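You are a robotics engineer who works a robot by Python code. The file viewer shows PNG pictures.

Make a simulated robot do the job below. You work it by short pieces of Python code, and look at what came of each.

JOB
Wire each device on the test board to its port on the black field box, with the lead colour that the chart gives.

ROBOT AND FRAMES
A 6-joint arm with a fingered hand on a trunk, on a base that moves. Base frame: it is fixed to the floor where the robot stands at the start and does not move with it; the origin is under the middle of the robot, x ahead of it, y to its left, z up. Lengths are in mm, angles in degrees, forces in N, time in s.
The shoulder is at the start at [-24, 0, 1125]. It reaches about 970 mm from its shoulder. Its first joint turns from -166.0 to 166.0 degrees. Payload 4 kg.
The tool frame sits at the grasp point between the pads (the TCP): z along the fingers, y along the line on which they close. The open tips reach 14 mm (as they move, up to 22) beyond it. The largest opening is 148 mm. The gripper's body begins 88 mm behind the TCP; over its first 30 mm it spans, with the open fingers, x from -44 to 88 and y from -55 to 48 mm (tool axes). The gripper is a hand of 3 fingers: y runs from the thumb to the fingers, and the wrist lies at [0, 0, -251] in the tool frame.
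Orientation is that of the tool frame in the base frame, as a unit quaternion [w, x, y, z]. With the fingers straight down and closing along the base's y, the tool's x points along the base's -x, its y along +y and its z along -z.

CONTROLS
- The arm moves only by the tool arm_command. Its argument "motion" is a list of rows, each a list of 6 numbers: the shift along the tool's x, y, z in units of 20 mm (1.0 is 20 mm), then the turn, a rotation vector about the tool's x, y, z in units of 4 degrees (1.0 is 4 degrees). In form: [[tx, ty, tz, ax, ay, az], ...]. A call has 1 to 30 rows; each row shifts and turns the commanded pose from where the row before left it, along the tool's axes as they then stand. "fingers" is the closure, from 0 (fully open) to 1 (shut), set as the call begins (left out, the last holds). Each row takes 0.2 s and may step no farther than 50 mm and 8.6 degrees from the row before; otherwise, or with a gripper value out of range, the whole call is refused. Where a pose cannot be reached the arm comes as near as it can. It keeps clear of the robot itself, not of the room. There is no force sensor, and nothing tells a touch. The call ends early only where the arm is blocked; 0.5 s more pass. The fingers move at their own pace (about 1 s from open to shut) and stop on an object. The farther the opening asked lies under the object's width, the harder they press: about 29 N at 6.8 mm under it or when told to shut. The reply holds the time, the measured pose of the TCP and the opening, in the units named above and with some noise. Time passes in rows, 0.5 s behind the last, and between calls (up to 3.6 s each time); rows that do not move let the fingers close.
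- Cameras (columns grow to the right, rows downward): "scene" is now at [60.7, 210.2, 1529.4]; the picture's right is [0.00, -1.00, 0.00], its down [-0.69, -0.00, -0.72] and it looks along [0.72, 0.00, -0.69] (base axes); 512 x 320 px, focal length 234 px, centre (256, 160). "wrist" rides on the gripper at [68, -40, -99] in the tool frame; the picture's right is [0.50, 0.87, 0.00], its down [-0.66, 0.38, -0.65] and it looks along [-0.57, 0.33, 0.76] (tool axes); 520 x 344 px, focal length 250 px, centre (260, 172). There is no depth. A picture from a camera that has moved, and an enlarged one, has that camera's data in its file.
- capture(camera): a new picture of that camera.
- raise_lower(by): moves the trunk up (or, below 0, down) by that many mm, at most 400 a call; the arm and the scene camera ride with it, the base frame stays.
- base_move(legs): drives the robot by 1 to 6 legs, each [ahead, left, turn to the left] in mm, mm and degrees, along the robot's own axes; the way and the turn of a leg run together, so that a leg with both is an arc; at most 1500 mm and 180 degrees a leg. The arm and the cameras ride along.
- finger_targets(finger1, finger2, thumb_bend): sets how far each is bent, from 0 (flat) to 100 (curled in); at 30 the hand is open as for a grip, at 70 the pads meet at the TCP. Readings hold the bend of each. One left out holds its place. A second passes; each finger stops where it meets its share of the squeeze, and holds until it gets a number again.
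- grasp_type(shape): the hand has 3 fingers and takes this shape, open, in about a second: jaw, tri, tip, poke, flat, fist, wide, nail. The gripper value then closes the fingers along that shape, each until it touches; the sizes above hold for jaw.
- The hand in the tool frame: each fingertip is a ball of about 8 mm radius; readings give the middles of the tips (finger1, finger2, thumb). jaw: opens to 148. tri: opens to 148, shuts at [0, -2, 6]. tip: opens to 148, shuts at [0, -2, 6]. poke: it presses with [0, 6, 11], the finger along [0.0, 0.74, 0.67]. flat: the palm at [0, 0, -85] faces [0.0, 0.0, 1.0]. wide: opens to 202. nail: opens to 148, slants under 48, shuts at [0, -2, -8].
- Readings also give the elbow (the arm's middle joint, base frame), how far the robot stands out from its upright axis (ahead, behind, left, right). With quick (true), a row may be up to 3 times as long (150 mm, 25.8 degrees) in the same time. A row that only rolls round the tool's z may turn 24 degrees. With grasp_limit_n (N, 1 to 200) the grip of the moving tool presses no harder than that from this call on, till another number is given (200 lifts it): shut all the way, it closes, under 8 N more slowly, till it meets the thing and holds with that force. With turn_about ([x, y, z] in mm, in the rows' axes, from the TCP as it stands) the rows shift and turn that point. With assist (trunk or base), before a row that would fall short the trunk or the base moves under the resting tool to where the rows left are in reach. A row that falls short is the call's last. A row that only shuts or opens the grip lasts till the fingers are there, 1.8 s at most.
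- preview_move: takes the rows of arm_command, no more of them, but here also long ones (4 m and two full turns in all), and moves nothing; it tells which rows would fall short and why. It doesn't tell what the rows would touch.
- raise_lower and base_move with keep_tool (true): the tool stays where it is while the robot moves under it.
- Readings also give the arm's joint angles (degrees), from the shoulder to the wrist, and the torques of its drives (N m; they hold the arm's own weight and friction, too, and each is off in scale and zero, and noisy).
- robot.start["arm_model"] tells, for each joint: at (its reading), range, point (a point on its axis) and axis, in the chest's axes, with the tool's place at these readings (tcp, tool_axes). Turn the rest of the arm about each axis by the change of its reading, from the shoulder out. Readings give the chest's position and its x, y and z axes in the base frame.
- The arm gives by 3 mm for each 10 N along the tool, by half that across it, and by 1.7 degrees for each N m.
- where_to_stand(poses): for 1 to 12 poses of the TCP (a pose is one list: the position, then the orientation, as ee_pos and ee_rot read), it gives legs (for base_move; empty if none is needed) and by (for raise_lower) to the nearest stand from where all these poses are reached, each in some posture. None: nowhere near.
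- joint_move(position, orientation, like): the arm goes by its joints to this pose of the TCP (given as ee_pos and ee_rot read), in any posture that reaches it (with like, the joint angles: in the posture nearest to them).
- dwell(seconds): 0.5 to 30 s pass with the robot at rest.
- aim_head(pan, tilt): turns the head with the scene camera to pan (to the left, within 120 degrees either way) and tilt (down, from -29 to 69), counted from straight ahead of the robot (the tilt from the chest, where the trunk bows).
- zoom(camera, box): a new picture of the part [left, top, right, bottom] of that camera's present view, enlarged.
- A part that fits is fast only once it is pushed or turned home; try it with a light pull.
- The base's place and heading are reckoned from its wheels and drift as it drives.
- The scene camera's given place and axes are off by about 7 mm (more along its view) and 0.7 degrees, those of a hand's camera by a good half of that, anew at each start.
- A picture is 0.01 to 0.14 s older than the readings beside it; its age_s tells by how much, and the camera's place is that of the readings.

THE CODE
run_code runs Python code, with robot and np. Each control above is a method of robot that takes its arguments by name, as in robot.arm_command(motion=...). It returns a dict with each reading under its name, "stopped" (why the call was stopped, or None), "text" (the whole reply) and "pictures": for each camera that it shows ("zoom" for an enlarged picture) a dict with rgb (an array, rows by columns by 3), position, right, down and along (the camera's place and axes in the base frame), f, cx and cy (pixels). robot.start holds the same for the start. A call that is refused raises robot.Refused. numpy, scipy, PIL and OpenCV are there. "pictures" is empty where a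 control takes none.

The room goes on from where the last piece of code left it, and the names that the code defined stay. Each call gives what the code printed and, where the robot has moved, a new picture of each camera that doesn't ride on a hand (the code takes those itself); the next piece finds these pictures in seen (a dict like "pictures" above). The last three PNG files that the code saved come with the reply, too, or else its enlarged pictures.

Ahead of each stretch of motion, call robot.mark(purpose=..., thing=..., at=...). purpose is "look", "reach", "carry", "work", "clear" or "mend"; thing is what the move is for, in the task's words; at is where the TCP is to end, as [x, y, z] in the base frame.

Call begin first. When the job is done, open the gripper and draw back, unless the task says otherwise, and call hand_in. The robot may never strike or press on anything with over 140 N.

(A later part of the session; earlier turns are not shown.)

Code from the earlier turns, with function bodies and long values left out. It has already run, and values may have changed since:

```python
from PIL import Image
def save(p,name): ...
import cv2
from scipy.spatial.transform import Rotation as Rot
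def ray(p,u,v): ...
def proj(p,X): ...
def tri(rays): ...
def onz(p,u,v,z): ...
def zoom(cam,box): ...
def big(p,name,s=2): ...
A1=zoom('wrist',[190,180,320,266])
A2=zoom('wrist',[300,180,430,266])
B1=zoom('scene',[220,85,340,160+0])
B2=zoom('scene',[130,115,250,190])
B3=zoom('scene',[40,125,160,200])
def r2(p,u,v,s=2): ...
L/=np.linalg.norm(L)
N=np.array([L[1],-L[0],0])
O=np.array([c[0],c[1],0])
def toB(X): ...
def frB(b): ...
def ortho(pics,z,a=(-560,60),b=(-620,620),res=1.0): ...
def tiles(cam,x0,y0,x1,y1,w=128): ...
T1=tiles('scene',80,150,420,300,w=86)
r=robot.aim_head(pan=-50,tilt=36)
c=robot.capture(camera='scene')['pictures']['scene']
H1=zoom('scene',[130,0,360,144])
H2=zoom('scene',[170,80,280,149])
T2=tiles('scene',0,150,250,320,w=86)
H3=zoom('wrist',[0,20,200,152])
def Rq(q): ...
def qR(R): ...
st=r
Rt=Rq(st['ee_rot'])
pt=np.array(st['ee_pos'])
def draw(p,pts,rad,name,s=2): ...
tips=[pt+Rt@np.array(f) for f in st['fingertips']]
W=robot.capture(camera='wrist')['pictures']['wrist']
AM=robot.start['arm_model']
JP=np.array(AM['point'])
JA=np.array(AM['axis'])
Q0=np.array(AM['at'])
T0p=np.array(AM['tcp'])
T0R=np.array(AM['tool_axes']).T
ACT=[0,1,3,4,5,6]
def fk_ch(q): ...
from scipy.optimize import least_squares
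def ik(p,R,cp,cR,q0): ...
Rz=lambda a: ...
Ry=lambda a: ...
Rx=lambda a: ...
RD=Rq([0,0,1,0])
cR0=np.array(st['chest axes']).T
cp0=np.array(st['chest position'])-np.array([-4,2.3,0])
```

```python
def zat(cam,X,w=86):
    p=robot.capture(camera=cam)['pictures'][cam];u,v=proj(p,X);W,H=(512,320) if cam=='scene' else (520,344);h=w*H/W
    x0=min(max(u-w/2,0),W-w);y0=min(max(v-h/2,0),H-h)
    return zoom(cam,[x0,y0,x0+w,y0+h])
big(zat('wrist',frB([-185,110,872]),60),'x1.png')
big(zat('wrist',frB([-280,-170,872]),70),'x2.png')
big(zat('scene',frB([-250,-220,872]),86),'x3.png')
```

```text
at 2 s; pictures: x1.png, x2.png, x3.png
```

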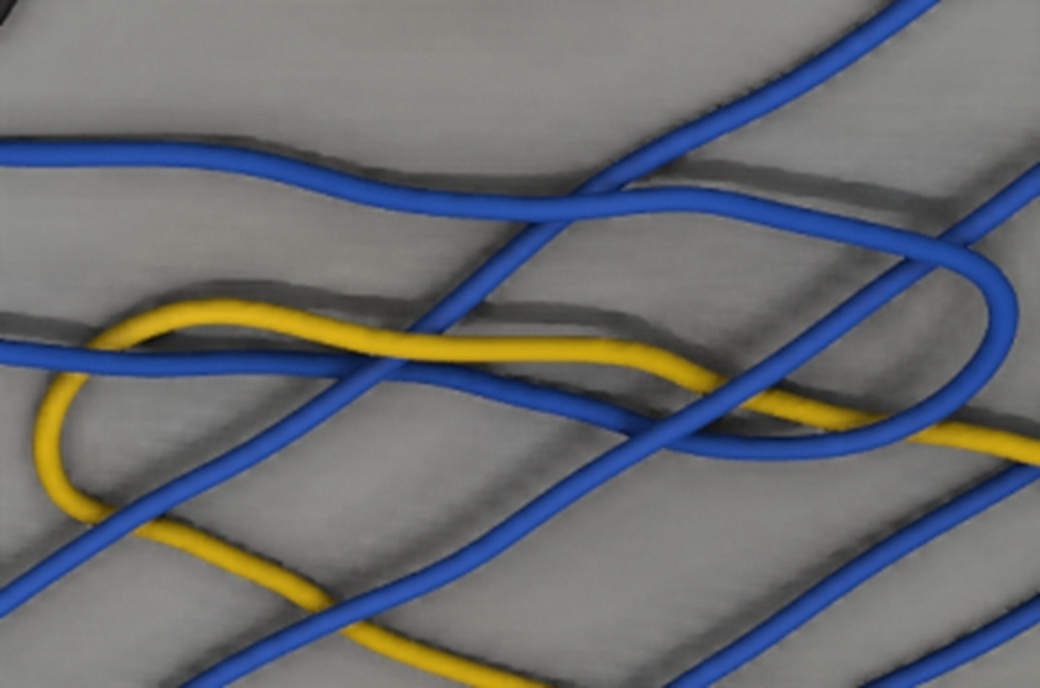

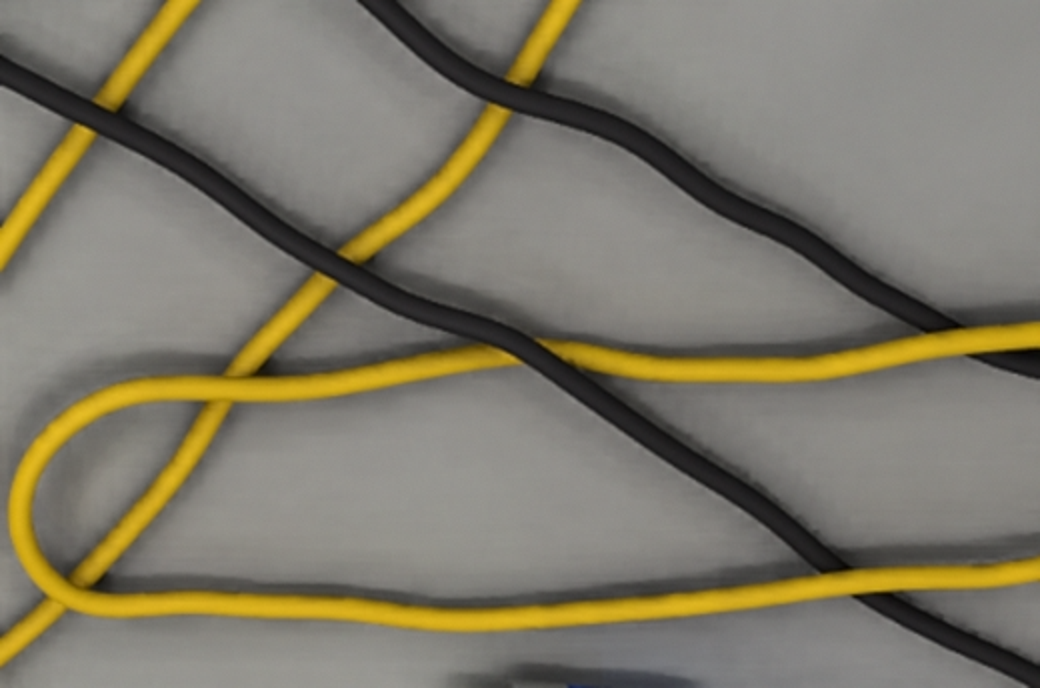

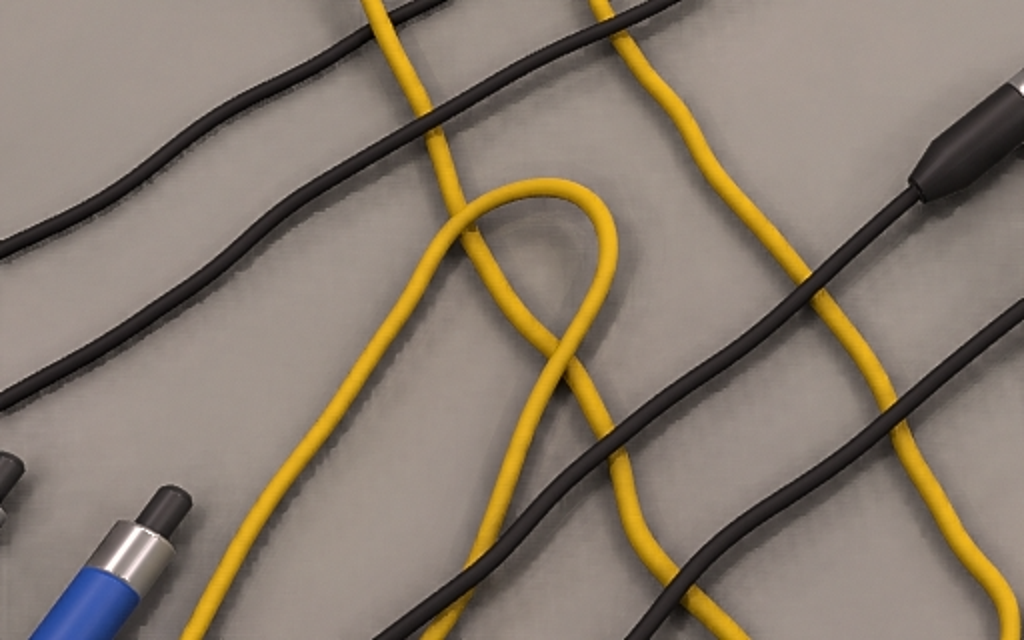

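```python
tg=frB([-655,-15,0]);d=tg[:2]-np.array([-4,2.3]);th=np.radians(21.97)
V=np.array([[np.sin(th),-(1-np.cos(th))],[1-np.cos(th),np.sin(th)]])/th
leg=np.linalg.solve(V,d);print(tg,d,leg)
robot.mark(purpose='reach',thing='test board',at=[float(x) for x in np.r_[tg[:2],0]+Rz(21.97)@np.array([323,-135.7,1368.3])])
r=robot.base_move(legs=[[float(leg[0]),float(leg[1]),21.97]]);print(r['text'])
robot.mark(purpose='look',thing='chart and leads',at=r['ee_pos'])
r=robot.aim_head(pan=-14,tilt=39);print(r['text'])
```

```text
[ 60.3 109.6   0. ] [ 64.3 107.3] [84.1 93.6]
t: 3.5
ee_pos: [409.2, 101.3, 1368.6]
ee_rot: [0.0, -0.19, 0.982, 0.001]
width: 147.8
shape: jaw
bend: [30.0, 30.0, 30.0]
fingertips: [[71.3, 40.1, 6.3], [-71.0, 40.5, 6.1], [0.8, -82.1, 5.8]]
joint angles: [25.9, -6.5, 0.0, 75.7, 3.4, 103.9, -114.9]
joint torques: [0.25, -8.57, -1.01, -7.35, -0.14, 0.01, 0.1]
elbow: [83.8, 113.6, 1499.3]
trunk travel left (down, up): [-275.0, 42.0]
robot x, y, heading: [64.1, 104.5, 22.0]
stands out: [402.0, 278.0, 362.0, 260.0]
chest position: [13.1, 86.3, 1130.3]
chest axes: [[0.9196, 0.3697, -0.1324], [-0.3731, 0.9278, -0.0002], [0.1228, 0.0496, 0.9912]]
head pan, tilt: [-50.0, 35.9]
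t: 4.9
ee_pos: [409.2, 101.3, 1368.5]
ee_rot: [0.0, -0.19, 0.982, 0.001]
width: 147.8
shape: jaw
bend: [30.0, 30.0, 30.0]
fingertips: [[71.3, 40.1, 6.3], [-71.0, 40.5, 6.1], [0.8, -82.1, 5.8]]
joint angles: [25.9, -6.5, 0.0, 75.7, 3.4, 103.9, -114.9]
joint torques: [0.38, -8.41, -0.96, -7.58, -0.07, 0.02, 0.07]
elbow: [83.8, 113.6, 1499.3]
trunk travel left (down, up): [-275.0, 42.0]
robot x, y, heading: [64.2, 104.8, 22.0]
stands out: [401.0, 278.0, 353.0, 260.0]
chest position: [13.1, 86.2, 1130.3]
chest axes: [[0.9195, 0.3701, -0.1322], [-0.3734, 0.9277, 0.0], [0.1227, 0.0494, 0.9912]]
head pan, tilt: [-13.9, 39.0]
at 5 s; pictures: scene
```

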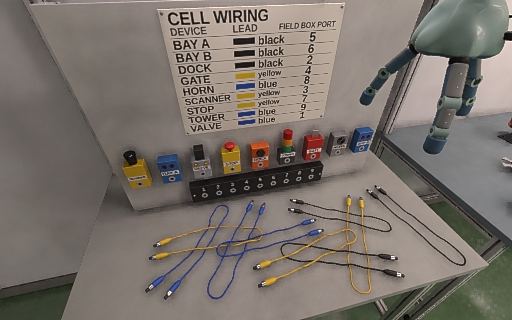

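```python
st=r
DEV=['SCANNER','BAYA','VALVE','STOP','DOCK','TOWER','GATE','HORN','BAYB']
SK={str(i):np.array([0,(5-i)*50.4,919.8]) for i in range(1,10)}
SK.update({d:np.array([0,(4-i)*97.2,1020.]) for i,d in enumerate(DEV)})
def patch(p,X,e1,e2,half=22,res=0.25):
    g=np.arange(-half,half+1e-6,res);U,Vv=np.meshgrid(g,g)
    P=X+U[...,None]*e1+Vv[...,None]*e2
    uv=proj(p,P).astype(np.float32)
    return cv2.remap(np.asarray(p['rgb']).astype(np.uint8),uv[...,0]-.5,uv[...,1]-.5,cv2.INTER_CUBIC)
def ringtpl(res=.25,r0=4.6,r1=10.4):
    g=np.arange(-9.5,9.5+1e-6,res);U,Vv=np.meshgrid(g,g);R=np.hypot(U,Vv)
    t=np.clip((R-r0)/.8+.5,0,1);m=(R<9.3).astype(np.float32)
    return t.astype(np.float32),m
TPL,MSK=ringtpl()
def findsock(p,X,half=24,res=.25):
    e1=-L;e2=np.array([0,0,-1.])
    im=patch(p,X,e1,e2,half,res);g=im.astype(np.float32).min(2)
    s=cv2.matchTemplate(g,TPL,cv2.TM_CCOEFF_NORMED,mask=MSK);s[~np.isfinite(s)]=0
    j,i=np.unravel_index(np.argmax(s),s.shape);sc=s[j,i];di=dj=0
    if 0<i<s.shape[1]-1 and 0<j<s.shape[0]-1:
        di=.5*(s[j,i-1]-s[j,i+1])/(s[j,i-1]-2*sc+s[j,i+1]);dj=.5*(s[j-1,i]-s[j+1,i])/(s[j-1,i]-2*sc+s[j+1,i])
    du=(i+di+(TPL.shape[1]-1)/2)*res-half;dv=(j+dj+(TPL.shape[0]-1)/2)*res-half
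    return X+du*e1+dv*e2,float(sc),im,(du,dv)
def pose_of(p):
    R=np.stack([p['right'],p['down'],p['along']],1).astype(float);u,s,vt=np.linalg.svd(R)
    return np.array(p['position'],float),u@vt
def cdir(p,X):
    t,R=pose_of(p);uv=proj(p,X);return np.array([(uv[0]-p['cx'])/p['f'],(uv[1]-p['cy'])/p['f']])
VIEWS=[]
def addview(pics,cam,stand,names=None,half=24,show=None,minsc=.8,corr=None):
    ob={};ims=[]
    for k in (names or SK):
        X=frB(SK[k]);best=None
        for p in pics:
            pc=corr(p) if corr else p
            if (X-pc['position'])@pc['along']<20: continue
            uv=proj(pc,X);h,w=p['rgb'].shape[:2];m=min(uv[0],w-uv[0],uv[1],h-uv[1])/(p['f']/np.linalg.norm(X-pc['position']))
            if m>9 and(best is None or m>best[0]):best=(m,pc)
        if best is None: continue
        Xf,sc,im,dd=findsock(best[1],X,half)
        im=im.copy();cv2.circle(im,(int(round((dd[0]+half)/.25)),int(round((dd[1]+half)/.25))),18,(0,255,0) if sc>minsc else (255,0,0),1);cv2.putText(im,'%s %.2f'%(k,sc),(2,12),0,.45,(255,255,0),1);ims.append(im)
        if sc>minsc: ob[k]=cdir(best[1],Xf)
    t,R=pose_of(pics[0]);VIEWS.append(dict(cam=cam,stand=stand,t=t,R=R,ob=ob))
    if show and ims:
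        while len(ims)%6: ims.append(ims[0]*0)
        Image.fromarray(np.vstack([np.hstack(ims[i:i+6]) for i in range(0,len(ims),6)])).save(show)
    return ob
addview([A1,A2],'wrist',0);addview([B1,B2,B3]+T1,'scene',0);addview(T2,'scene',0)
TS=tiles('scene',115,120,400,215,w=86)
addview(TS,'scene',1,show='s.png')
W1=robot.capture(camera='wrist')['pictures']['wrist'];save(W1,'w.png')
TW1=tiles('wrist',150,120,430,300,w=87)
addview(TW1,'wrist',1,show='s2.png')
print([len(v['ob']) for v in VIEWS])
```

```text
[15, 18, 8, 18, 16]
at 5 s; pictures: s.png, w.png, s2.png
```

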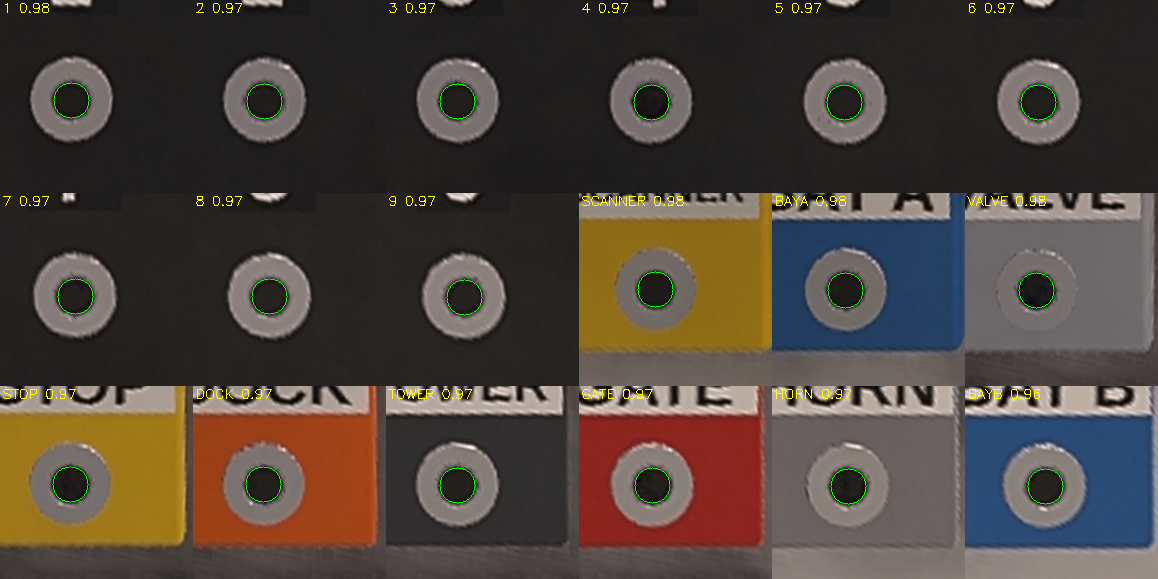

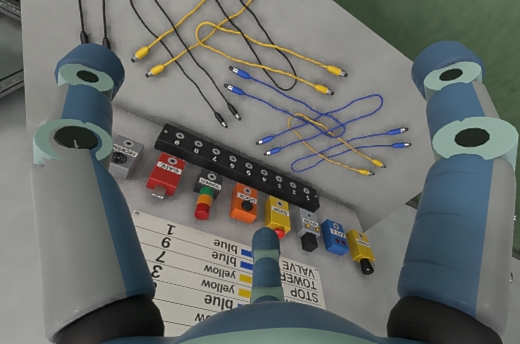

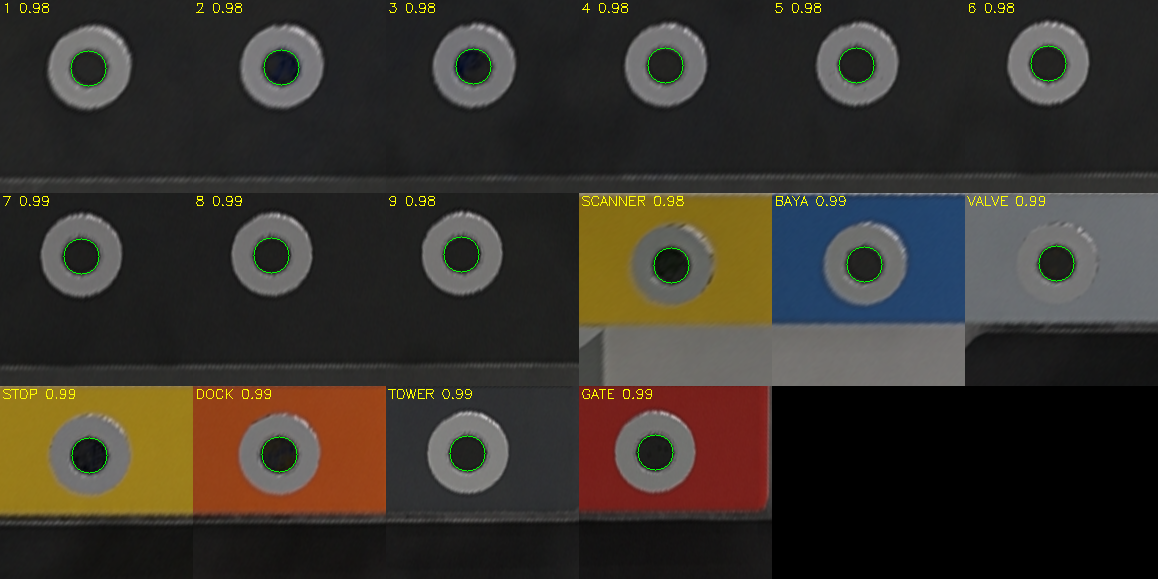

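```python
NAMES=list(SK)
def sk_model(g):
    d={str(i):np.array([0,(5-i)*g[0],g[2]]) for i in range(1,10)}
    d.update({k:np.array([g[4],(4-i)*g[1]+g[5],g[2]+g[3]]) for i,k in enumerate(DEV)});return d
O0=O.copy();YAW0=np.degrees(np.arctan2(N[1],N[0]))
def unpack(x,ns):
    return dict(wrist=x[0:6],scene=x[6:12],g=x[12:18],k=dict(wrist=x[18:20],scene=x[20:22]),b=x[22:22+3*ns].reshape(ns,3),v=x[22+3*ns:].reshape(-1,6))
def camfix(t,R,m): return t+R@m[:3],R@Rot.from_rotvec(np.radians(m[3:])).as_matrix()
def BA(views,ns=2,verbose=True,fixk=False):
    x0=np.zeros(22+3*ns+6*len(views));x0[12:18]=[50.4,97.2,920,100,0,0]
    def f(x,det=False):
        u=unpack(x,ns);sk=sk_model(u['g']);res=[];dd=[]
        for iv,v in enumerate(views):
            t,R=camfix(v['t'],v['R'],u[v['cam']]+u['v'][iv]);b=u['b'][v['stand']];Rb=Rz(YAW0+b[2]);kk=u['k'][v['cam']]
            ks=list(v['ob']);P=np.array([sk[k] for k in ks])@Rb.T+O0+Rz(YAW0)@np.r_[b[:2],0]
            c=(P-t)@R;m=c[:,:2]/c[:,2:];m=m*(1+kk[0]/100+kk[1]/100*(m**2).sum(1,keepdims=True))
            e=(m-np.array([v['ob'][k] for k in ks]))*c[:,2:];dd.append(e);res.append(e.ravel()/0.15)
        res+= [u['wrist']/[3,3,3,.4,.4,.4],u['scene']/[5,5,8,.7,.7,.7],(u['g']-x0[12:18])/[2,4,20,4,3,3],u['b'].ravel()/20,np.r_[u['k']['wrist'],u['k']['scene']]/(0.001 if fixk else 1.0),(u['v']/[.3,.3,.3,.04,.04,.04]).ravel()]
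        return dd if det else np.concatenate(res)
    s=least_squares(f,x0,loss='soft_l1');u=unpack(s.x,ns)
    if verbose:
        sd=unpack(np.sqrt(np.diag(np.linalg.inv(s.jac.T@s.jac))),ns)
        for k in ('wrist','scene','g','b'): print(k,np.round(u[k],2).tolist(),'+-',np.round(sd[k],2).tolist())
        print('k',{k:v.round(2).tolist() for k,v in u['k'].items()},'rms',[round(float(np.sqrt((e**2).mean())),2) for e in f(s.x,True)],'cost',round(s.cost))
    return u
U=BA(VIEWS);U=BA(VIEWS,fixk=True)
```

```text
wrist [1.96, 0.09, 0.11, 0.19, -0.38, 0.11] +- [3.45, 2.44, 2.48, 0.1, 0.21, 0.2]
scene [5.89, -0.94, -0.3, 0.03, -0.57, -0.04] +- [1.35, 2.42, 2.62, 0.07, 0.2, 0.18]
g [51.29, 98.62, 909.88, 102.57, -0.14, 0.02] +- [0.41, 0.78, 5.19, 0.87, 0.27, 0.06]
b [[10.7, 1.53, -0.25], [10.88, 5.23, 0.05]] +- [[5.81, 3.59, 0.27], [5.53, 3.51, 0.27]]
k {'wrist': [-0.07, -0.03], 'scene': [0.06, 0.02]} rms [0.04, 0.02, 0.03, 0.02, 0.02] cost 9
wrist [1.85, -0.0, -0.15, 0.19, -0.36, 0.1] +- [3.36, 2.4, 2.36, 0.09, 0.18, 0.2]
scene [6.03, -0.74, 0.36, 0.03, -0.58, -0.05] +- [0.97, 2.3, 1.92, 0.06, 0.2, 0.17]
g [51.27, 98.58, 909.88, 102.52, -0.13, 0.0] +- [0.39, 0.74, 5.0, 0.79, 0.19, 0.04]
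b [[10.41, 1.72, -0.23], [10.66, 5.41, 0.06]] +- [[5.45, 3.41, 0.26], [5.22, 3.34, 0.26]]
k {'wrist': [-0.0, -0.0], 'scene': [0.0, -0.0]} rms [0.03, 0.02, 0.03, 0.02, 0.02] cost 9
at 5 s; pictures: none, as the robot has not moved
```

```python
from scipy.spatial.transform import Slerp
def apply(u,stand=1):
    global O,N,L,SK,YAW,MNT
    b=u['b'][stand];YAW=YAW0+b[2];O=O0+Rz(YAW0)@np.r_[b[:2],0];N=Rz(YAW)[:,0];L=Rz(YAW)[:,1];SK=sk_model(u['g']);MNT=dict(wrist=u['wrist'],scene=u['scene'])
def fixp(p,cam,extra=None):
    t,R=pose_of(p);t,R=camfix(t,R,MNT[cam]+(0 if extra is None else extra));q=dict(p);q.update(position=t,right=R[:,0],down=R[:,1],along=R[:,2],raw=p);return q
apply(U)
def chest(s): return np.array(s['chest position']),np.array(s['chest axes']).T
def graspR(phi,mirror=False,th=20,roll=0):
    R=Rz(YAW+phi)@Rx(roll)@Ry(-th)@RD
    return R@Rz(60) if mirror else R
def ikq(p,R,q0=None,s=None):
    cp,cR=chest(s or st);return ik(p,R,cp,cR,q0 if q0 is not None else [0,35,0,80,0,45,-89])
PL=dict(K1a=(-95,-411,10),K1b=(-87,-457,10),K2a=(-68,-120,62),K2b=(-107,-99,62),K3a=(-337,-303,-113),K3b=(-383,-287,-120),Y1a=(-112,-311,-33),Y1b=(-131,-347,-33),Y2a=(-269,68,97),Y2b=(-319,66,97),Y3a=(-122,351,103),Y3b=(-167,360,90),B1a=(-245,364,126),B1b=(-274,316,133),B2a=(-47,49,-35),B2b=(-69,11,-35),B3a=(-162,-128,-87),B3b=(-205,-134,-87))
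for k,(a,b,ph) in PL.items():
    o=[]
    for m in (0,1):
        q,e=ikq(frB([a,b,875]),graspR(ph,m),[0,35,0,80,0,45,-89-ph+60*m]);o.append((q[ACT].round().astype(int).tolist(),round(e)))
    print(k,o)
for k in ['SCANNER','BAYA','DOCK','BAYB','1','5','9']:
    print(k,[(lambda z:(z[0][ACT].round().astype(int).tolist(),round(z[1])))(ikq(frB(SK[k]+[-22,0,10]),graspR(0,m),[0,35,0,80,0,45,-89+60*m])) for m in (0,1)])
print(toB([64.2,104.8,0]))
```

```text
K1a [([38, 54, 65, 28, 44, -156], 0), ([38, 54, 65, 28, 44, -96], 0)]
K1b [([41, 61, 50, 26, 52, -154], 0), ([41, 62, 50, 26, 52, -94], 0)]
K2a [([16, 47, 79, 30, 47, -189], 0), ([16, 47, 79, 30, 47, -129], 0)]
K2b [([16, 41, 90, 33, 42, -193], 0), ([16, 41, 90, 33, 42, -133], 0)]
K3a [([27, 29, 118, -36, 29, 28], 0), ([27, 29, 118, -36, 29, 88], 0)]
K3b [([28, 26, 126, -38, 27, 37], 0), ([28, 26, 126, -38, 27, 97], 0)]
Y1a [([25, 41, 91, 1, 21, -83], 0), ([26, 41, 91, 1, 21, -23], 0)]
Y1b [([30, 42, 91, 7, 21, -92], 0), ([30, 42, 91, 7, 21, -32], 0)]
Y2a [([-1, 28, 119, 38, 33, -220], 0), ([-1, 28, 119, 38, 33, -160], 0)]
Y2b [([-1, 24, 129, 44, 29, -227], 0), ([-1, 24, 129, 44, 29, -167], 0)]
Y3a [([-27, 54, 63, 20, 53, -179], 0), ([-27, 54, 63, 20, 53, -119], 0)]
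Y3b [([-30, 47, 80, 22, 39, -167], 0), ([-30, 47, 80, 22, 39, -107], 0)]
B1a [([-33, 45, 84, 22, 48, -198], 0), ([-33, 45, 84, 22, 48, -138], 0)]
B1b [([-31, 40, 94, 22, 46, -209], 0), ([-31, 40, 94, 22, 46, -149], 0)]
B2a [([-12, 44, 85, -30, 34, -20], 0), ([-12, 44, 85, -30, 34, 40], 0)]
B2b [([-9, 40, 92, -32, 29, -20], 0), ([-9, 40, 92, -32, 29, 40], 0)]
B3a [([2, 37, 100, -32, 39, 21], 0), ([2, 37, 100, -32, 39, 81], 0)]
B3b [([3, 33, 109, -37, 34, 25], 0), ([3, 33, 109, -37, 34, 85], 0)]
SCANNER [([-37, 68, 12, -17, 78, -53], 2), ([-37, 68, 12, -17, 78, 7], 2)]
BAYA [([-30, 46, 54, -16, 56, -54], 0), ([-30, 46, 54, -16, 56, 6], 0)]
DOCK [([-3, 31, 81, -2, 40, -87], 0), ([-3, 31, 81, -2, 40, -27], 0)]
BAYB [([33, 53, 41, 17, 63, -128], 0), ([33, 53, 41, 17, 63, -68], 0)]
1 [([-22, 45, 73, -17, 37, -57], 0), ([-22, 45, 73, -17, 37, 3], 0)]
5 [([-2, 39, 85, -2, 28, -86], 0), ([-2, 39, 85, -2, 28, -26], 0)]
9 [([17, 43, 78, 15, 34, -118], 0), ([17, 43, 78, 15, 34, -58], 0)]
[-663.9  -25.6    0. ]
at 5 s; pictures: none, as the robot has not moved
```

```python
CMD=dict(p=np.array(st['ee_pos'],float),R=Rz(22.0)@RD)
print('start rot diff',np.degrees(Rot.from_matrix(CMD['R'].T@Rq(st['ee_rot'])).as_rotvec()).round(2))
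def rows_to(poses,p=None,R=None):
    p=CMD['p'] if p is None else p;R=CMD['R'] if R is None else R;rows=[]
    for p2,R2 in poses:
        rows.append([float(x) for x in np.r_[R.T@(p2-p)/20,np.degrees(Rot.from_matrix(R.T@R2).as_rotvec())/4]]);p,R=p2,R2
    return rows
def plan(wps,v=40,w=7.5,blend=25,vend=None,acc=16):
    """smooth path through waypoints [(p,R)], rounded corners, ramps at both ends"""
    P=[CMD['p']]+[np.asarray(a[0],float) for a in wps];Rs=[CMD['R']]+[a[1] for a in wps]
    pts=[];qs=[]
    for i in range(len(P)-1):
        ang=np.degrees(Rot.from_matrix(Rs[i].T@Rs[i+1]).magnitude());ln=max(np.linalg.norm(P[i+1]-P[i]),ang*v/w,1e-3);n=max(2,int(ln/.5))
        s=np.arange(n)/n;pts.append(P[i]+s[:,None]*(P[i+1]-P[i]));qs.append(Slerp([0,1],Rot.from_matrix([Rs[i],Rs[i+1]]))(s).as_quat())
    pts=np.vstack(pts+[P[-1][None]]);qs=np.vstack(qs+[Rot.from_matrix(Rs[-1]).as_quat()[None]])
    for i in range(1,len(qs)):
        if qs[i]@qs[i-1]<0: qs[i]*=-1
    k=int(blend/.5)
    if len(P)>2 and k>0:
        def sm(A):
            C=np.vstack([np.zeros(A.shape[1]),np.cumsum(A,0)]);i=np.arange(len(A));h=np.minimum(np.minimum(i,len(A)-1-i),k)
            return (C[i+h+1]-C[i-h])/(2*h+1)[:,None]
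        pts=sm(pts);qs=sm(qs)
    Rr=Rot.from_quat(qs);ds=np.maximum(np.linalg.norm(np.diff(pts,axis=0),axis=1),np.degrees((Rr[:-1].inv()*Rr[1:]).magnitude())*v/w)+1e-9
    S=np.r_[0,np.cumsum(ds)];sm_=(S[1:]+S[:-1])/2;ve=vend or 3
    vel=np.minimum(v,np.minimum(np.sqrt(9+2*acc*sm_),np.sqrt(ve**2+2*acc*.7*(S[-1]-sm_))));T=np.r_[0,np.cumsum(ds/vel)]
    n=max(1,int(np.ceil(T[-1])));tt=np.arange(1,n+1)/n*T[-1];tt[-1]=T[-1]
    pp=np.stack([np.interp(tt,T,pts[:,j]) for j in range(3)],1);RR=Slerp(T,Rr)(tt).as_matrix();pp[-1]=P[-1];RR[-1]=Rs[-1]
    return list(zip(pp,RR))
def err():
    return toB(st['ee_pos'])-toB(CMD['p']),np.degrees(Rot.from_matrix(Rq(st['ee_rot'])@CMD['R'].T).as_rotvec())@Rz(YAW)
def f2(x): return np.round(np.asarray(x,float),2).tolist()
def run(poses,check=True,**kw):
    global st
    for i in range(0,len(poses),30):
        ch=poses[i:i+30];rows=rows_to(ch)
        st=robot.arm_command(motion=rows,**kw);kw={}
        CMD['p'],CMD['R']=ch[-1]
        if st['stopped']:
            print('STOPPED',st['stopped']);CMD['p']=np.array(st['ee_pos'],float);CMD['R']=Rq(st['ee_rot']);raise RuntimeError(st['text'])
    e=err();print('t',st['t'],'rows',len(poses),'at',f2(toB(st['ee_pos'])),'err',f2(e[0]),f2(e[1]),'q',np.round(st['joint angles']).astype(int)[ACT].tolist())
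def prev(poses): 
    t=robot.preview_move(motion=rows_to(poses[:30]))['text'];print(t);return t
def mark(pu,th,p): robot.mark(purpose=pu,thing=th,at=[float(x) for x in p])
def cap(cam): return fixp(robot.capture(camera=cam)['pictures'][cam],cam)
def zat(cam,X,w=None,extra=None):
    p=fixp(robot.capture(camera=cam)['pictures'][cam],cam,extra);u,v=proj(p,X);W,H=(512,320) if cam=='scene' else (520,344);w=w or W/6;h=w*H/W
    x0=min(max(u-w/2,0),W-w);y0=min(max(v-h/2,0),H-h)
    return fixp(zoom(cam,[x0,y0,x0+w,y0+h]),cam,extra)
TS1=[fixp(p,'scene') for p in tiles('scene',135,175,480,310,w=86)]
Image.fromarray(ortho(TS1,864,a=(-450,20),b=(-580,440),res=0.8)).save('map.png')
Rg=graspR(62,True);ph=frB([-110,-108,875])-Rg[:,2]*80
ps=plan([(ph,Rg)],v=45);prev(ps)
mark('reach','black lead, first plug',ph)
run(ps,fingers=0.8);print(st['text'])
W=cap('wrist');big(W,'w.png')
```

```text
start rot diff [-0.1 -0.   0.1]
every row is in reach
fingertips at the last pose, as now bent (base frame): [[525.0, 219.0, 944.0], [654.0, 272.0, 969.0], [640.0, 140.0, 920.0]]
t 8.1 rows 14 at [-122.9, -133.14, 949.3] err [-0.06, -0.98, -0.88] [-0.26, 0.01, -0.04] q [20, 34, 91, 30, 50, -131]
t: 8.1
ee_pos: [606.0, 208.0, 949.3]
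ee_rot: [0.054, -0.205, 0.964, 0.163]
width: 29.6
shape: jaw
bend: [62.0, 62.0, 62.0]
fingertips: [[19.9, 11.6, 5.4], [-19.7, 10.8, 6.1], [-0.3, -23.0, 5.8]]
joint angles: [19.6, 33.5, 0.0, 90.9, 29.9, 49.5, -131.4]
joint torques: [1.21, -20.96, -0.93, -6.69, 0.33, 0.04, 0.05]
elbow: [315.0, 121.5, 1383.6]
joints allow a turn about the tool's z of: [300.0, -40.0]
trunk travel left (down, up): [-275.0, 42.0]
robot x, y, heading: [64.2, 104.8, 22.0]
stands out: [593.0, 278.0, 353.0, 260.0]
chest position: [13.1, 86.2, 1130.3]
chest axes: [[0.9195, 0.3701, -0.1322], [-0.3734, 0.9277, 0.0], [0.1227, 0.0494, 0.9912]]
head pan, tilt: [-13.9, 39.0]
at 8 s; pictures: scene, map.png, w.png
```

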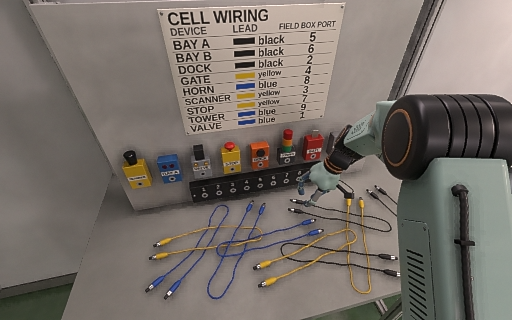

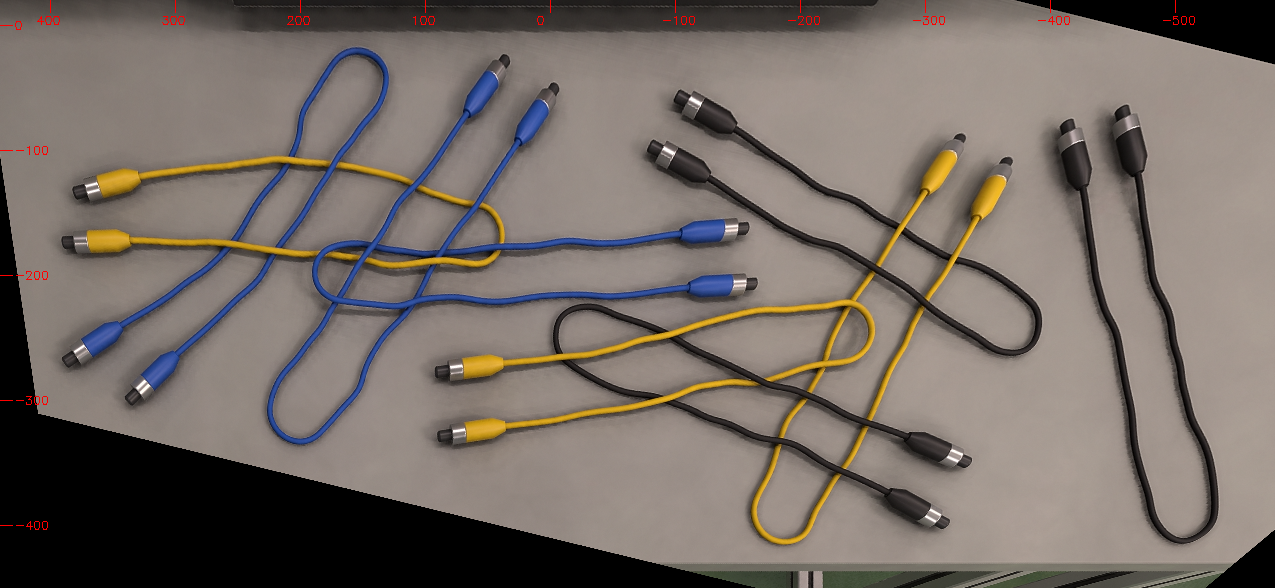

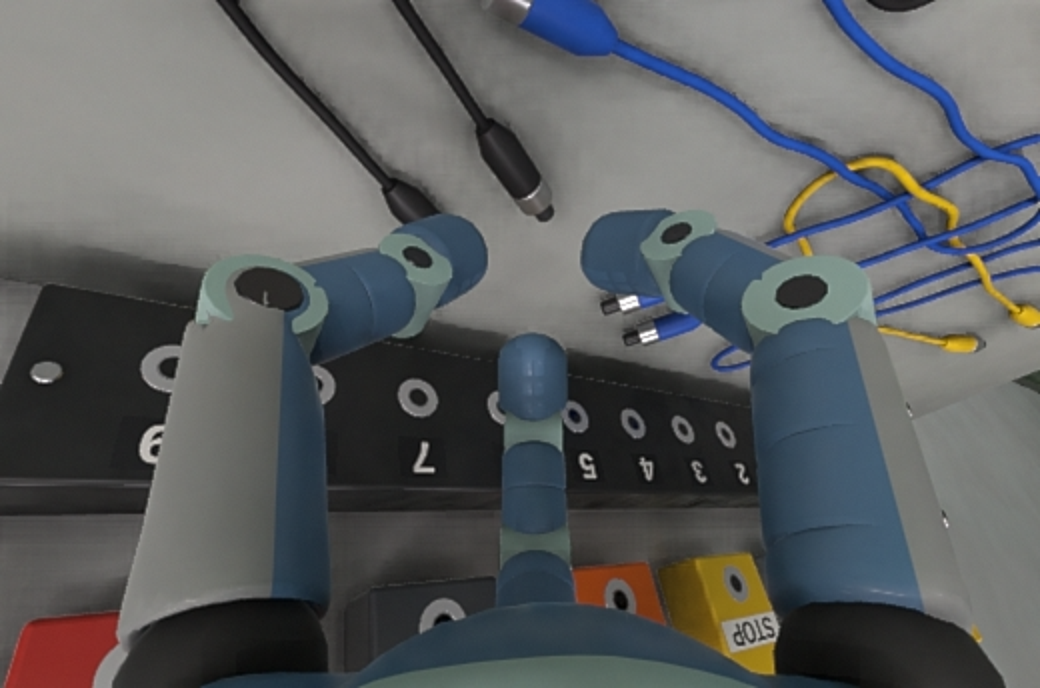

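```python
TW2=tiles('wrist',60,170,400,320,w=130)
ob=addview(TW2,'wrist',1,names=['7','4','3','2','STOP','DOCK'],half=14,show='s.png',corr=lambda p:fixp(p,'wrist'))
U=BA(VIEWS,fixk=True);apply(U)
def toolpose(): return np.array(st['ee_pos'],float),Rq(st['ee_rot'])
def toT(X):
    p,R=toolpose();return (np.asarray(X)-p)@R
def frT(x):
    p,R=toolpose();return p+np.asarray(x,float)@R.T
W=cap('wrist');print('cam in tool',toT(W['position']),toT(W['raw']['position']))
def onplaneT(p,u,v,n,d):
    o,dd=ray(p,u,v);pp,R=toolpose();o=toT(o);dd=dd@R;n=np.array(n,float);return o+dd*(d-o@n)/(dd@n)
for nm,u,v in [('PIP62',267,289),('DIP62',417,257),('PIP30',152,274),('DIP30',175,152)]:
    print('thumb',nm,[onplaneT(W,u/2,v/2,[1,0,0],d).round(1) for d in(8,10)])
n1=[.5,-.866,0]
for nm,u,v in [('PIP62',802,291),('DIP62',676,232),('PIP30',944,273),('DIP30',902,149)]:
    print('f1',nm,[(lambda x:np.round([x@[.866,.5,0],x[2]],1))(onplaneT(W,u/2,v/2,n1,d)) for d in(8,10)])
Z=zat('scene',frT([0,0,-50]),86);draw(Z,[frT(f) for f in st['fingertips']],8,'h2.png')
```

```text
wrist [-3.88, 1.43, 0.39, 0.19, -0.3, 0.0] +- [1.6, 1.6, 1.8, 0.08, 0.1, 0.12]
scene [5.48, -2.28, 0.26, 0.03, -0.68, -0.13] +- [0.89, 1.99, 1.48, 0.06, 0.13, 0.1]
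g [52.02, 100.03, 901.89, 104.07, -0.18, 0.01] +- [0.11, 0.21, 1.95, 0.23, 0.16, 0.04]
b [[21.0, 2.35, -0.1], [20.92, 4.81, 0.18]] +- [[1.7, 2.13, 0.16], [1.55, 1.89, 0.15]]
k {'wrist': [0.0, -0.0], 'scene': [0.0, -0.0]} rms [0.03, 0.02, 0.03, 0.02, 0.03, 0.09] cost 13
cam in tool [  64.4  -42.8 -100.6] [ 67.5 -40.1 -99.9]
thumb PIP62 [array([  8. , -54.5, -38. ]), array([ 10. , -54.1, -40.3])]
thumb DIP62 [array([  8. , -34.6, -12.2]), array([ 10. , -34.9, -15.4])]
thumb PIP30 [array([  8. , -67.3, -43.8]), array([ 10. , -66.5, -45.8])]
thumb DIP30 [array([  8. , -78.6, -14.4]), array([ 10. , -77.3, -17.4])]
f1 PIP62 [array([ 50. , -35.5]), array([ 49.5, -37.7])]
f1 DIP62 [array([37.1, -4.3]), array([37. , -7.5])]
f1 PIP30 [array([ 65.7, -42.5]), array([ 64.6, -44.4])]
f1 DIP30 [array([ 76.8, -11.1]), array([ 75.4, -14. ])]
at 8 s; pictures: s.png, h2.png
```

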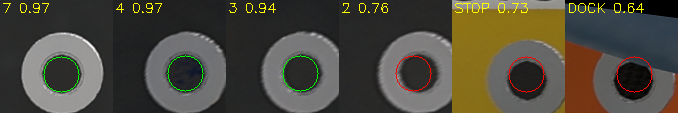

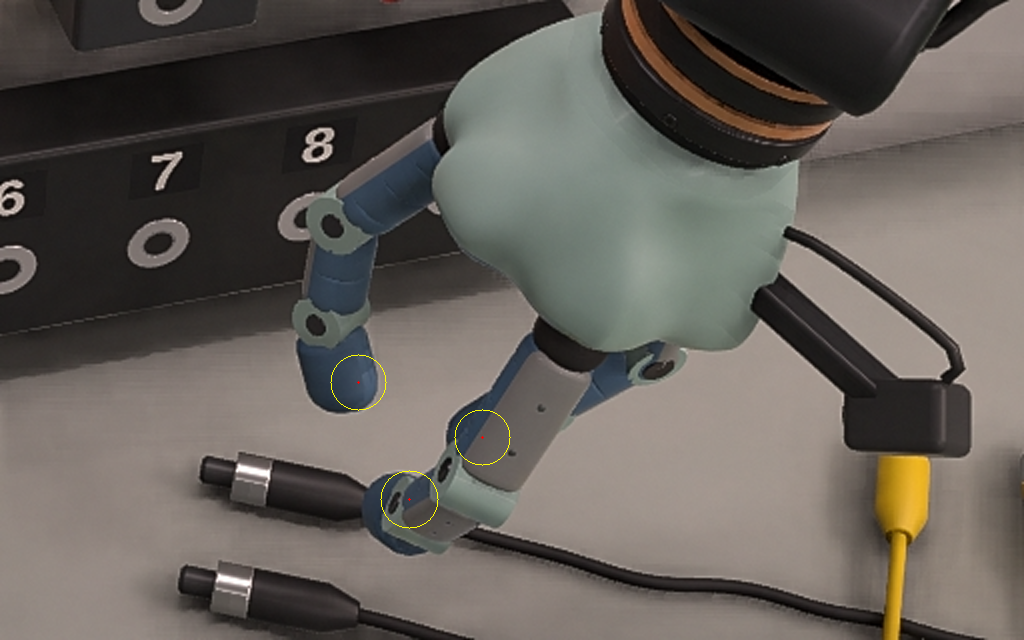

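```python
def orthoP(p,c,phi,z,hl=45,hw=18,res=0.1):
    X=frB([c[0],c[1],z]);f=Rz(YAW+phi)[:,0];l=Rz(YAW+phi)[:,1]
    U_,V_=np.meshgrid(np.arange(-hl,hl,res),np.arange(-hw,hw,res));P=X+U_[...,None]*f-V_[...,None]*l
    uv=proj(p,P).astype(np.float32);im=cv2.remap(np.asarray(p['rgb']).astype(np.uint8),uv[...,0]-.5,uv[...,1]-.5,cv2.INTER_CUBIC)
    for s in range(-40,41,10): x=int((s+hl)/res);cv2.line(im,(x,0),(x,10),(255,0,0),1);cv2.putText(im,str(s),(x-8,22),0,.4,(255,0,0),1)
    for s in range(-10,11,10): y=int((s+hw)/res);cv2.line(im,(0,y),(10,y),(255,0,0),1)
    return im
Xg=frB([-113,-103,858])
Zw=zat('wrist',Xg,110);Zs=zat('scene',Xg)
Image.fromarray(np.vstack([orthoP(Zw,(-113,-103),63,858),orthoP(Zs,(-113,-103),63,858)])).save('p.png')
big(Zw,'w.png')
Zs2=zat('scene',frB([-168,-133,858]));Zw2=zat('wrist',frB([-168,-125,858]),130)
Image.fromarray(np.vstack([orthoP(Zw2,(-168,-133),-86,858),orthoP(Zs2,(-168,-133),-86,858)])).save('p2.png')
```

```text
at 8 s; pictures: p.png, w.png, p2.png
```

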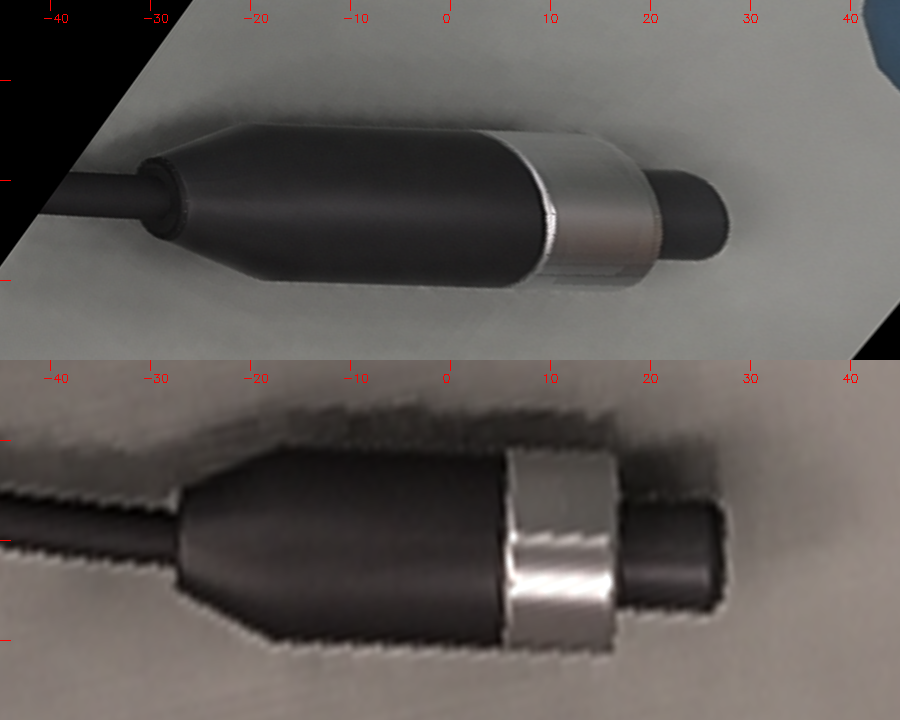

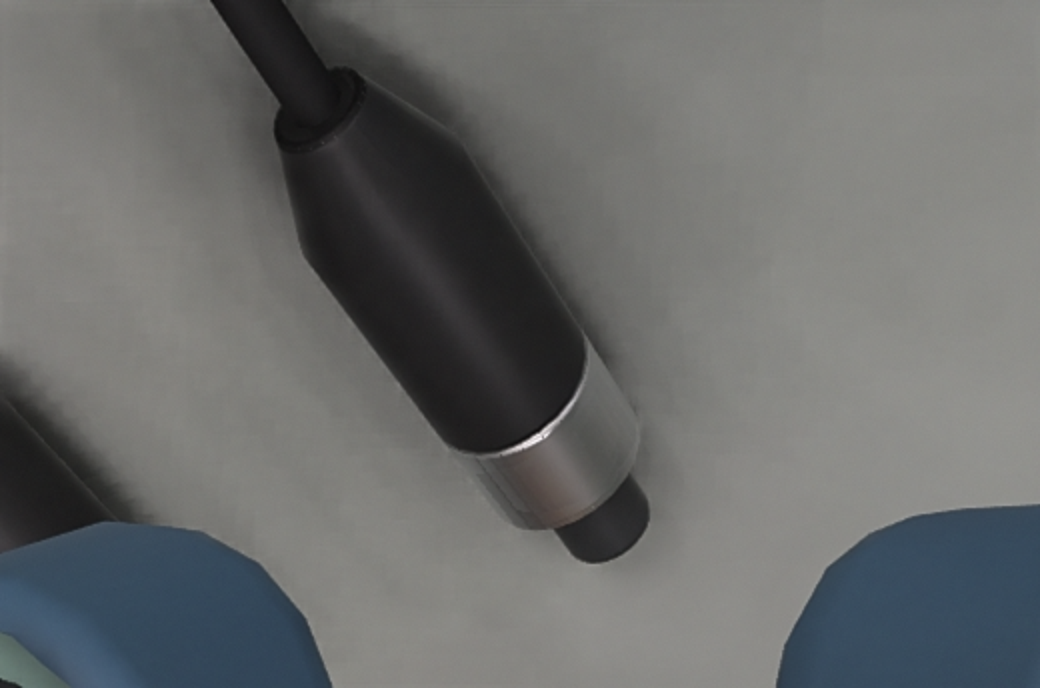

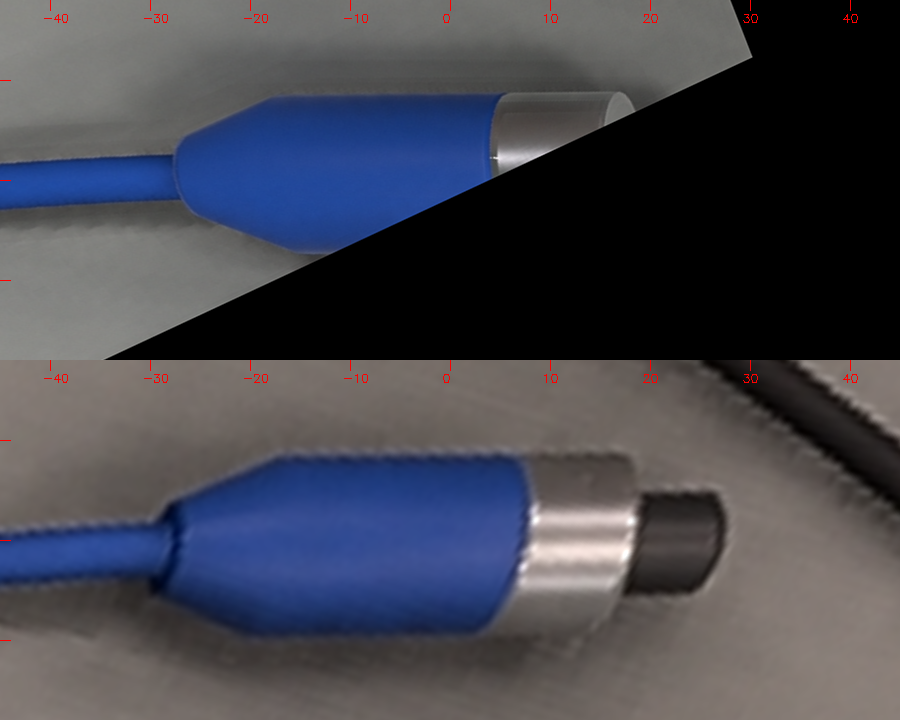

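```python
from scipy.ndimage import map_coordinates,gaussian_filter
DIM=np.array([11,11,33,44,4.5,7.75,7.5,4.0])  # nose len, ring end, body end, tail, radii
def prof(s,D): return np.select([s>D[0],s>0,s>-D[1],s>-D[2],s>-D[3]],[-1,D[4],D[5],D[6],D[6]+(D[7]-D[6])*(-s-D[2])/(D[3]-D[2])],-1)
def plugpts(X,f,C,D):
    e1=(C-X)-((C-X)@f)*f;h=np.linalg.norm(e1);e1/=h;e2=np.cross(f,e1);sc=(C-X)@f;P=[];T=[]
    def add(s,r,a,t): P.append(X+s*f+r*(np.cos(a)*e1+np.sin(a)*e2));T.append(t)
    for fr,s0,s1,r0,r1 in [(np.linspace(.1,.85,7),0,D[0],D[4],D[4]),(np.linspace(.12,.88,7),-D[1],0,D[5],D[5]),(np.linspace(.08,.95,14),-D[2],-D[1],D[6],D[6]),(np.linspace(.15,.85,6),-D[3],-D[2],D[7],D[6])]:
        k=(r1-r0)/(s1-s0);ca=np.clip((r0+k*(sc-s0))/h,-.999,.999)
        for sg in(1,-1):
            a=sg*np.arccos(ca)
            for u in fr: add(s0+u*(s1-s0),r0+u*(r1-r0),a,f+k*(np.cos(a)*e1+np.sin(a)*e2))
    fw=sc>0
    for s,r,aa in [(D[0]-.3,D[4]-.3,np.linspace(-1,1,9)+(np.pi if fw else 0)),(0,D[5]-.1,np.linspace(-1.2,1.2,11)),(-D[1],D[6]+.1,np.linspace(-1.2,1.2,11)),(-D[3],D[7],np.r_[-2.2,-1.9,-1.7,1.7,1.9,2.2] if sc<-D[3] else np.r_[-1.2,-1,-.8,.8,1,1.2])]:
        for a in aa: add(s,r,a,-np.sin(a)*e1+np.cos(a)*e2)
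    return np.array(P),np.array(T)
def visible(P,X,f,C,D,caps=()):
    d=C-P;d/=np.linalg.norm(d,axis=1,keepdims=True);Q=P[:,None]+d[:,None]*np.arange(1,60,.7)[None,:,None]-X
    s=Q@f;r=np.linalg.norm(Q-s[...,None]*f,axis=-1);ok=~(r<prof(s,D)-.45).any(1)
    if len(caps):
        Q=P[:,None]+d[:,None]*np.arange(-1,110,1.5)[None,:,None]
        for A,B,rr in caps:
            t=np.clip((Q-A)@(B-A)/((B-A)@(B-A)),0,1);ok&=~(np.linalg.norm(Q-A-t[...,None]*(B-A),axis=-1)<rr).any(1)
    return ok
def prep(p):
    if 'lab' not in p:
        im=np.asarray(p['rgb']).astype(np.float32);p['lab']=np.stack([gaussian_filter(np.sqrt(im[...,k]+10)*12,1.0) for k in range(3)],-1)
    return p['lab']
def search(p,P,T,rng):
    uv=proj(p,P);t=proj(p,P+.05*T)-uv;t/=np.linalg.norm(t,axis=1,keepdims=True)+1e-12;n=np.stack([-t[:,1],t[:,0]],1)
    sc=p['f']/((P-p['position'])@p['along']);o=np.linspace(-rng,rng,41)
    S=uv[:,None]+n[:,None]*(o[None,:]*sc[:,None])[...,None];im=prep(p);g=0
    for k in range(3):
        v=lambda Z:map_coordinates(im[...,k],[Z[...,1]-.5,Z[...,0]-.5],order=1,mode='nearest')
        g=g+(sum(v(S+n[:,None]+j*t[:,None])-v(S-n[:,None]+j*t[:,None]) for j in(-2,0,2))/3)**2
    g=np.sqrt(g);j=np.argmax(g*np.exp(-.5*(o/rng/.8)**2),1);gm=g[np.arange(len(P)),j];h,w=im.shape[:2]
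    ok=(gm>5)&(j>0)&(j<40)&(uv[:,0]>3)&(uv[:,0]<w-3)&(uv[:,1]>3)&(uv[:,1]<h-3)
    return S[np.arange(len(P)),j],n,sc,ok,np.minimum(gm/25,1)
def pdir(phi,pit): return Rz(YAW+phi)@np.array([np.cos(np.radians(pit)),0,np.sin(np.radians(pit))])
def fitplug(pics,x0,sig=(10,10,10,15,3),rngs=(3,2.5,2,1.5,1,.7,.5),caps=(),dims=False,extra=None,wts=None):
    """x = ring-front centre (a,b,z), heading, pitch in board axes"""
    x0=np.array(x0,float);x=np.r_[x0,DIM] if dims else x0.copy();sig=np.array(sig,float)
    for rng in rngs:
        D=x[5:] if dims else DIM;X=frB(x[:3]);f=pdir(*x[3:5]);M=[]
        for p in pics:
            P,T=plugpts(X,f,p['position'],D);e,n,sc,ok,w=search(p,P,T,rng);ok&=visible(P,X,f,p['position'],D,caps);M.append((e,n,sc,ok,w))
        def res(y):
            D=y[5:] if dims else DIM;r=[]
            for i,(p,(e,n,sc,ok,w)) in enumerate(zip(pics,M)):
                P,_=plugpts(frB(y[:3]),pdir(*y[3:5]),p['position'],D);r.append((((proj(p,P)-e)*n).sum(1)/sc*w)[ok]/max(.15,rng/5)*(wts[i] if wts else 1))
            r.append((y[:5]-x0)/sig)
            if dims:r.append((y[5:]-DIM)/1.)
            if extra:r.append(extra(y))
            return np.concatenate(r)
        s=least_squares(res,x,loss='cauchy',x_scale=1.);x=s.x
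    inl=(np.abs(s.fun)<1.5).sum()
    return x,dict(M=M,inl=int(inl),n=len(s.fun),sd=np.sqrt(np.diag(np.linalg.pinv(s.jac.T@s.jac))))
def showplug(pics,x,name,info=None,caps=(),size=520,half=42,marks=()):
    ims=[];X=frB(x[:3]);f=pdir(*x[3:5]);D=x[5:] if len(x)>5 else DIM
    for i,p in enumerate(pics):
        P,T=plugpts(X,f,p['position'],D);vis=visible(P,X,f,p['position'],D,caps);c=proj(p,X-14*f);s=size/(2*half*p['f']/((X-p['position'])@p['along']))
        A=np.array([[s,0,size/2-s*(c[0]-.5)-.5],[0,s,size/2-s*(c[1]-.5)-.5]]);im=cv2.warpAffine(np.asarray(p['rgb']).astype(np.uint8),A,(size,size),flags=cv2.INTER_CUBIC)
        for uv,v in zip(proj(p,P),vis):
            if v: cv2.circle(im,tuple(np.round(((uv-c)*s+size/2-.5)*8).astype(int).tolist()),10,(255,0,255),-1,cv2.LINE_AA,3)
        for m in marks: cv2.circle(im,tuple(np.round(((proj(p,m)-c)*s+size/2-.5)*8).astype(int).tolist()),10,(0,255,0),-1,cv2.LINE_AA,3)
        ims.append(im)
    Image.fromarray(np.hstack(ims)).save(name)
x0=[-113+16*np.cos(1.1),-103+16*np.sin(1.1),858,62,0]
x,inf=fitplug([Zw,Zs],x0,dims=True,sig=(10,10,10,15,1));print(f2(x),inf['inl'],inf['n'],f2(inf['sd']));showplug([Zw,Zs],x,'p.png')
x2,inf=fitplug([Zw2,Zs2],[-167,-149,858,-86,0],dims=True,sig=(10,10,10,15,1));print(f2(x2),inf['inl'],inf['n'],f2(inf['sd']));showplug([Zw2,Zs2],x2,'p2.png')
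```

```text
[-101.88, -90.07, 854.77, 61.21, -0.06, 10.95, 11.15, 33.84, 44.07, 4.33, 7.8, 7.64, 3.81] 211 213 [0.05, 0.06, 0.07, 0.11, 0.17, 0.08, 0.07, 0.23, 0.09, 0.04, 0.04, 0.02, 0.07]
[-165.03, -149.48, 854.59, -85.33, -0.16, 10.88, 10.98, 34.18, 43.76, 4.38, 7.78, 7.67, 3.93] 164 164 [0.08, 0.06, 0.12, 0.15, 0.25, 0.11, 0.08, 0.22, 0.16, 0.05, 0.05, 0.03, 0.11]
at 8 s; pictures: p.png, p2.png
```

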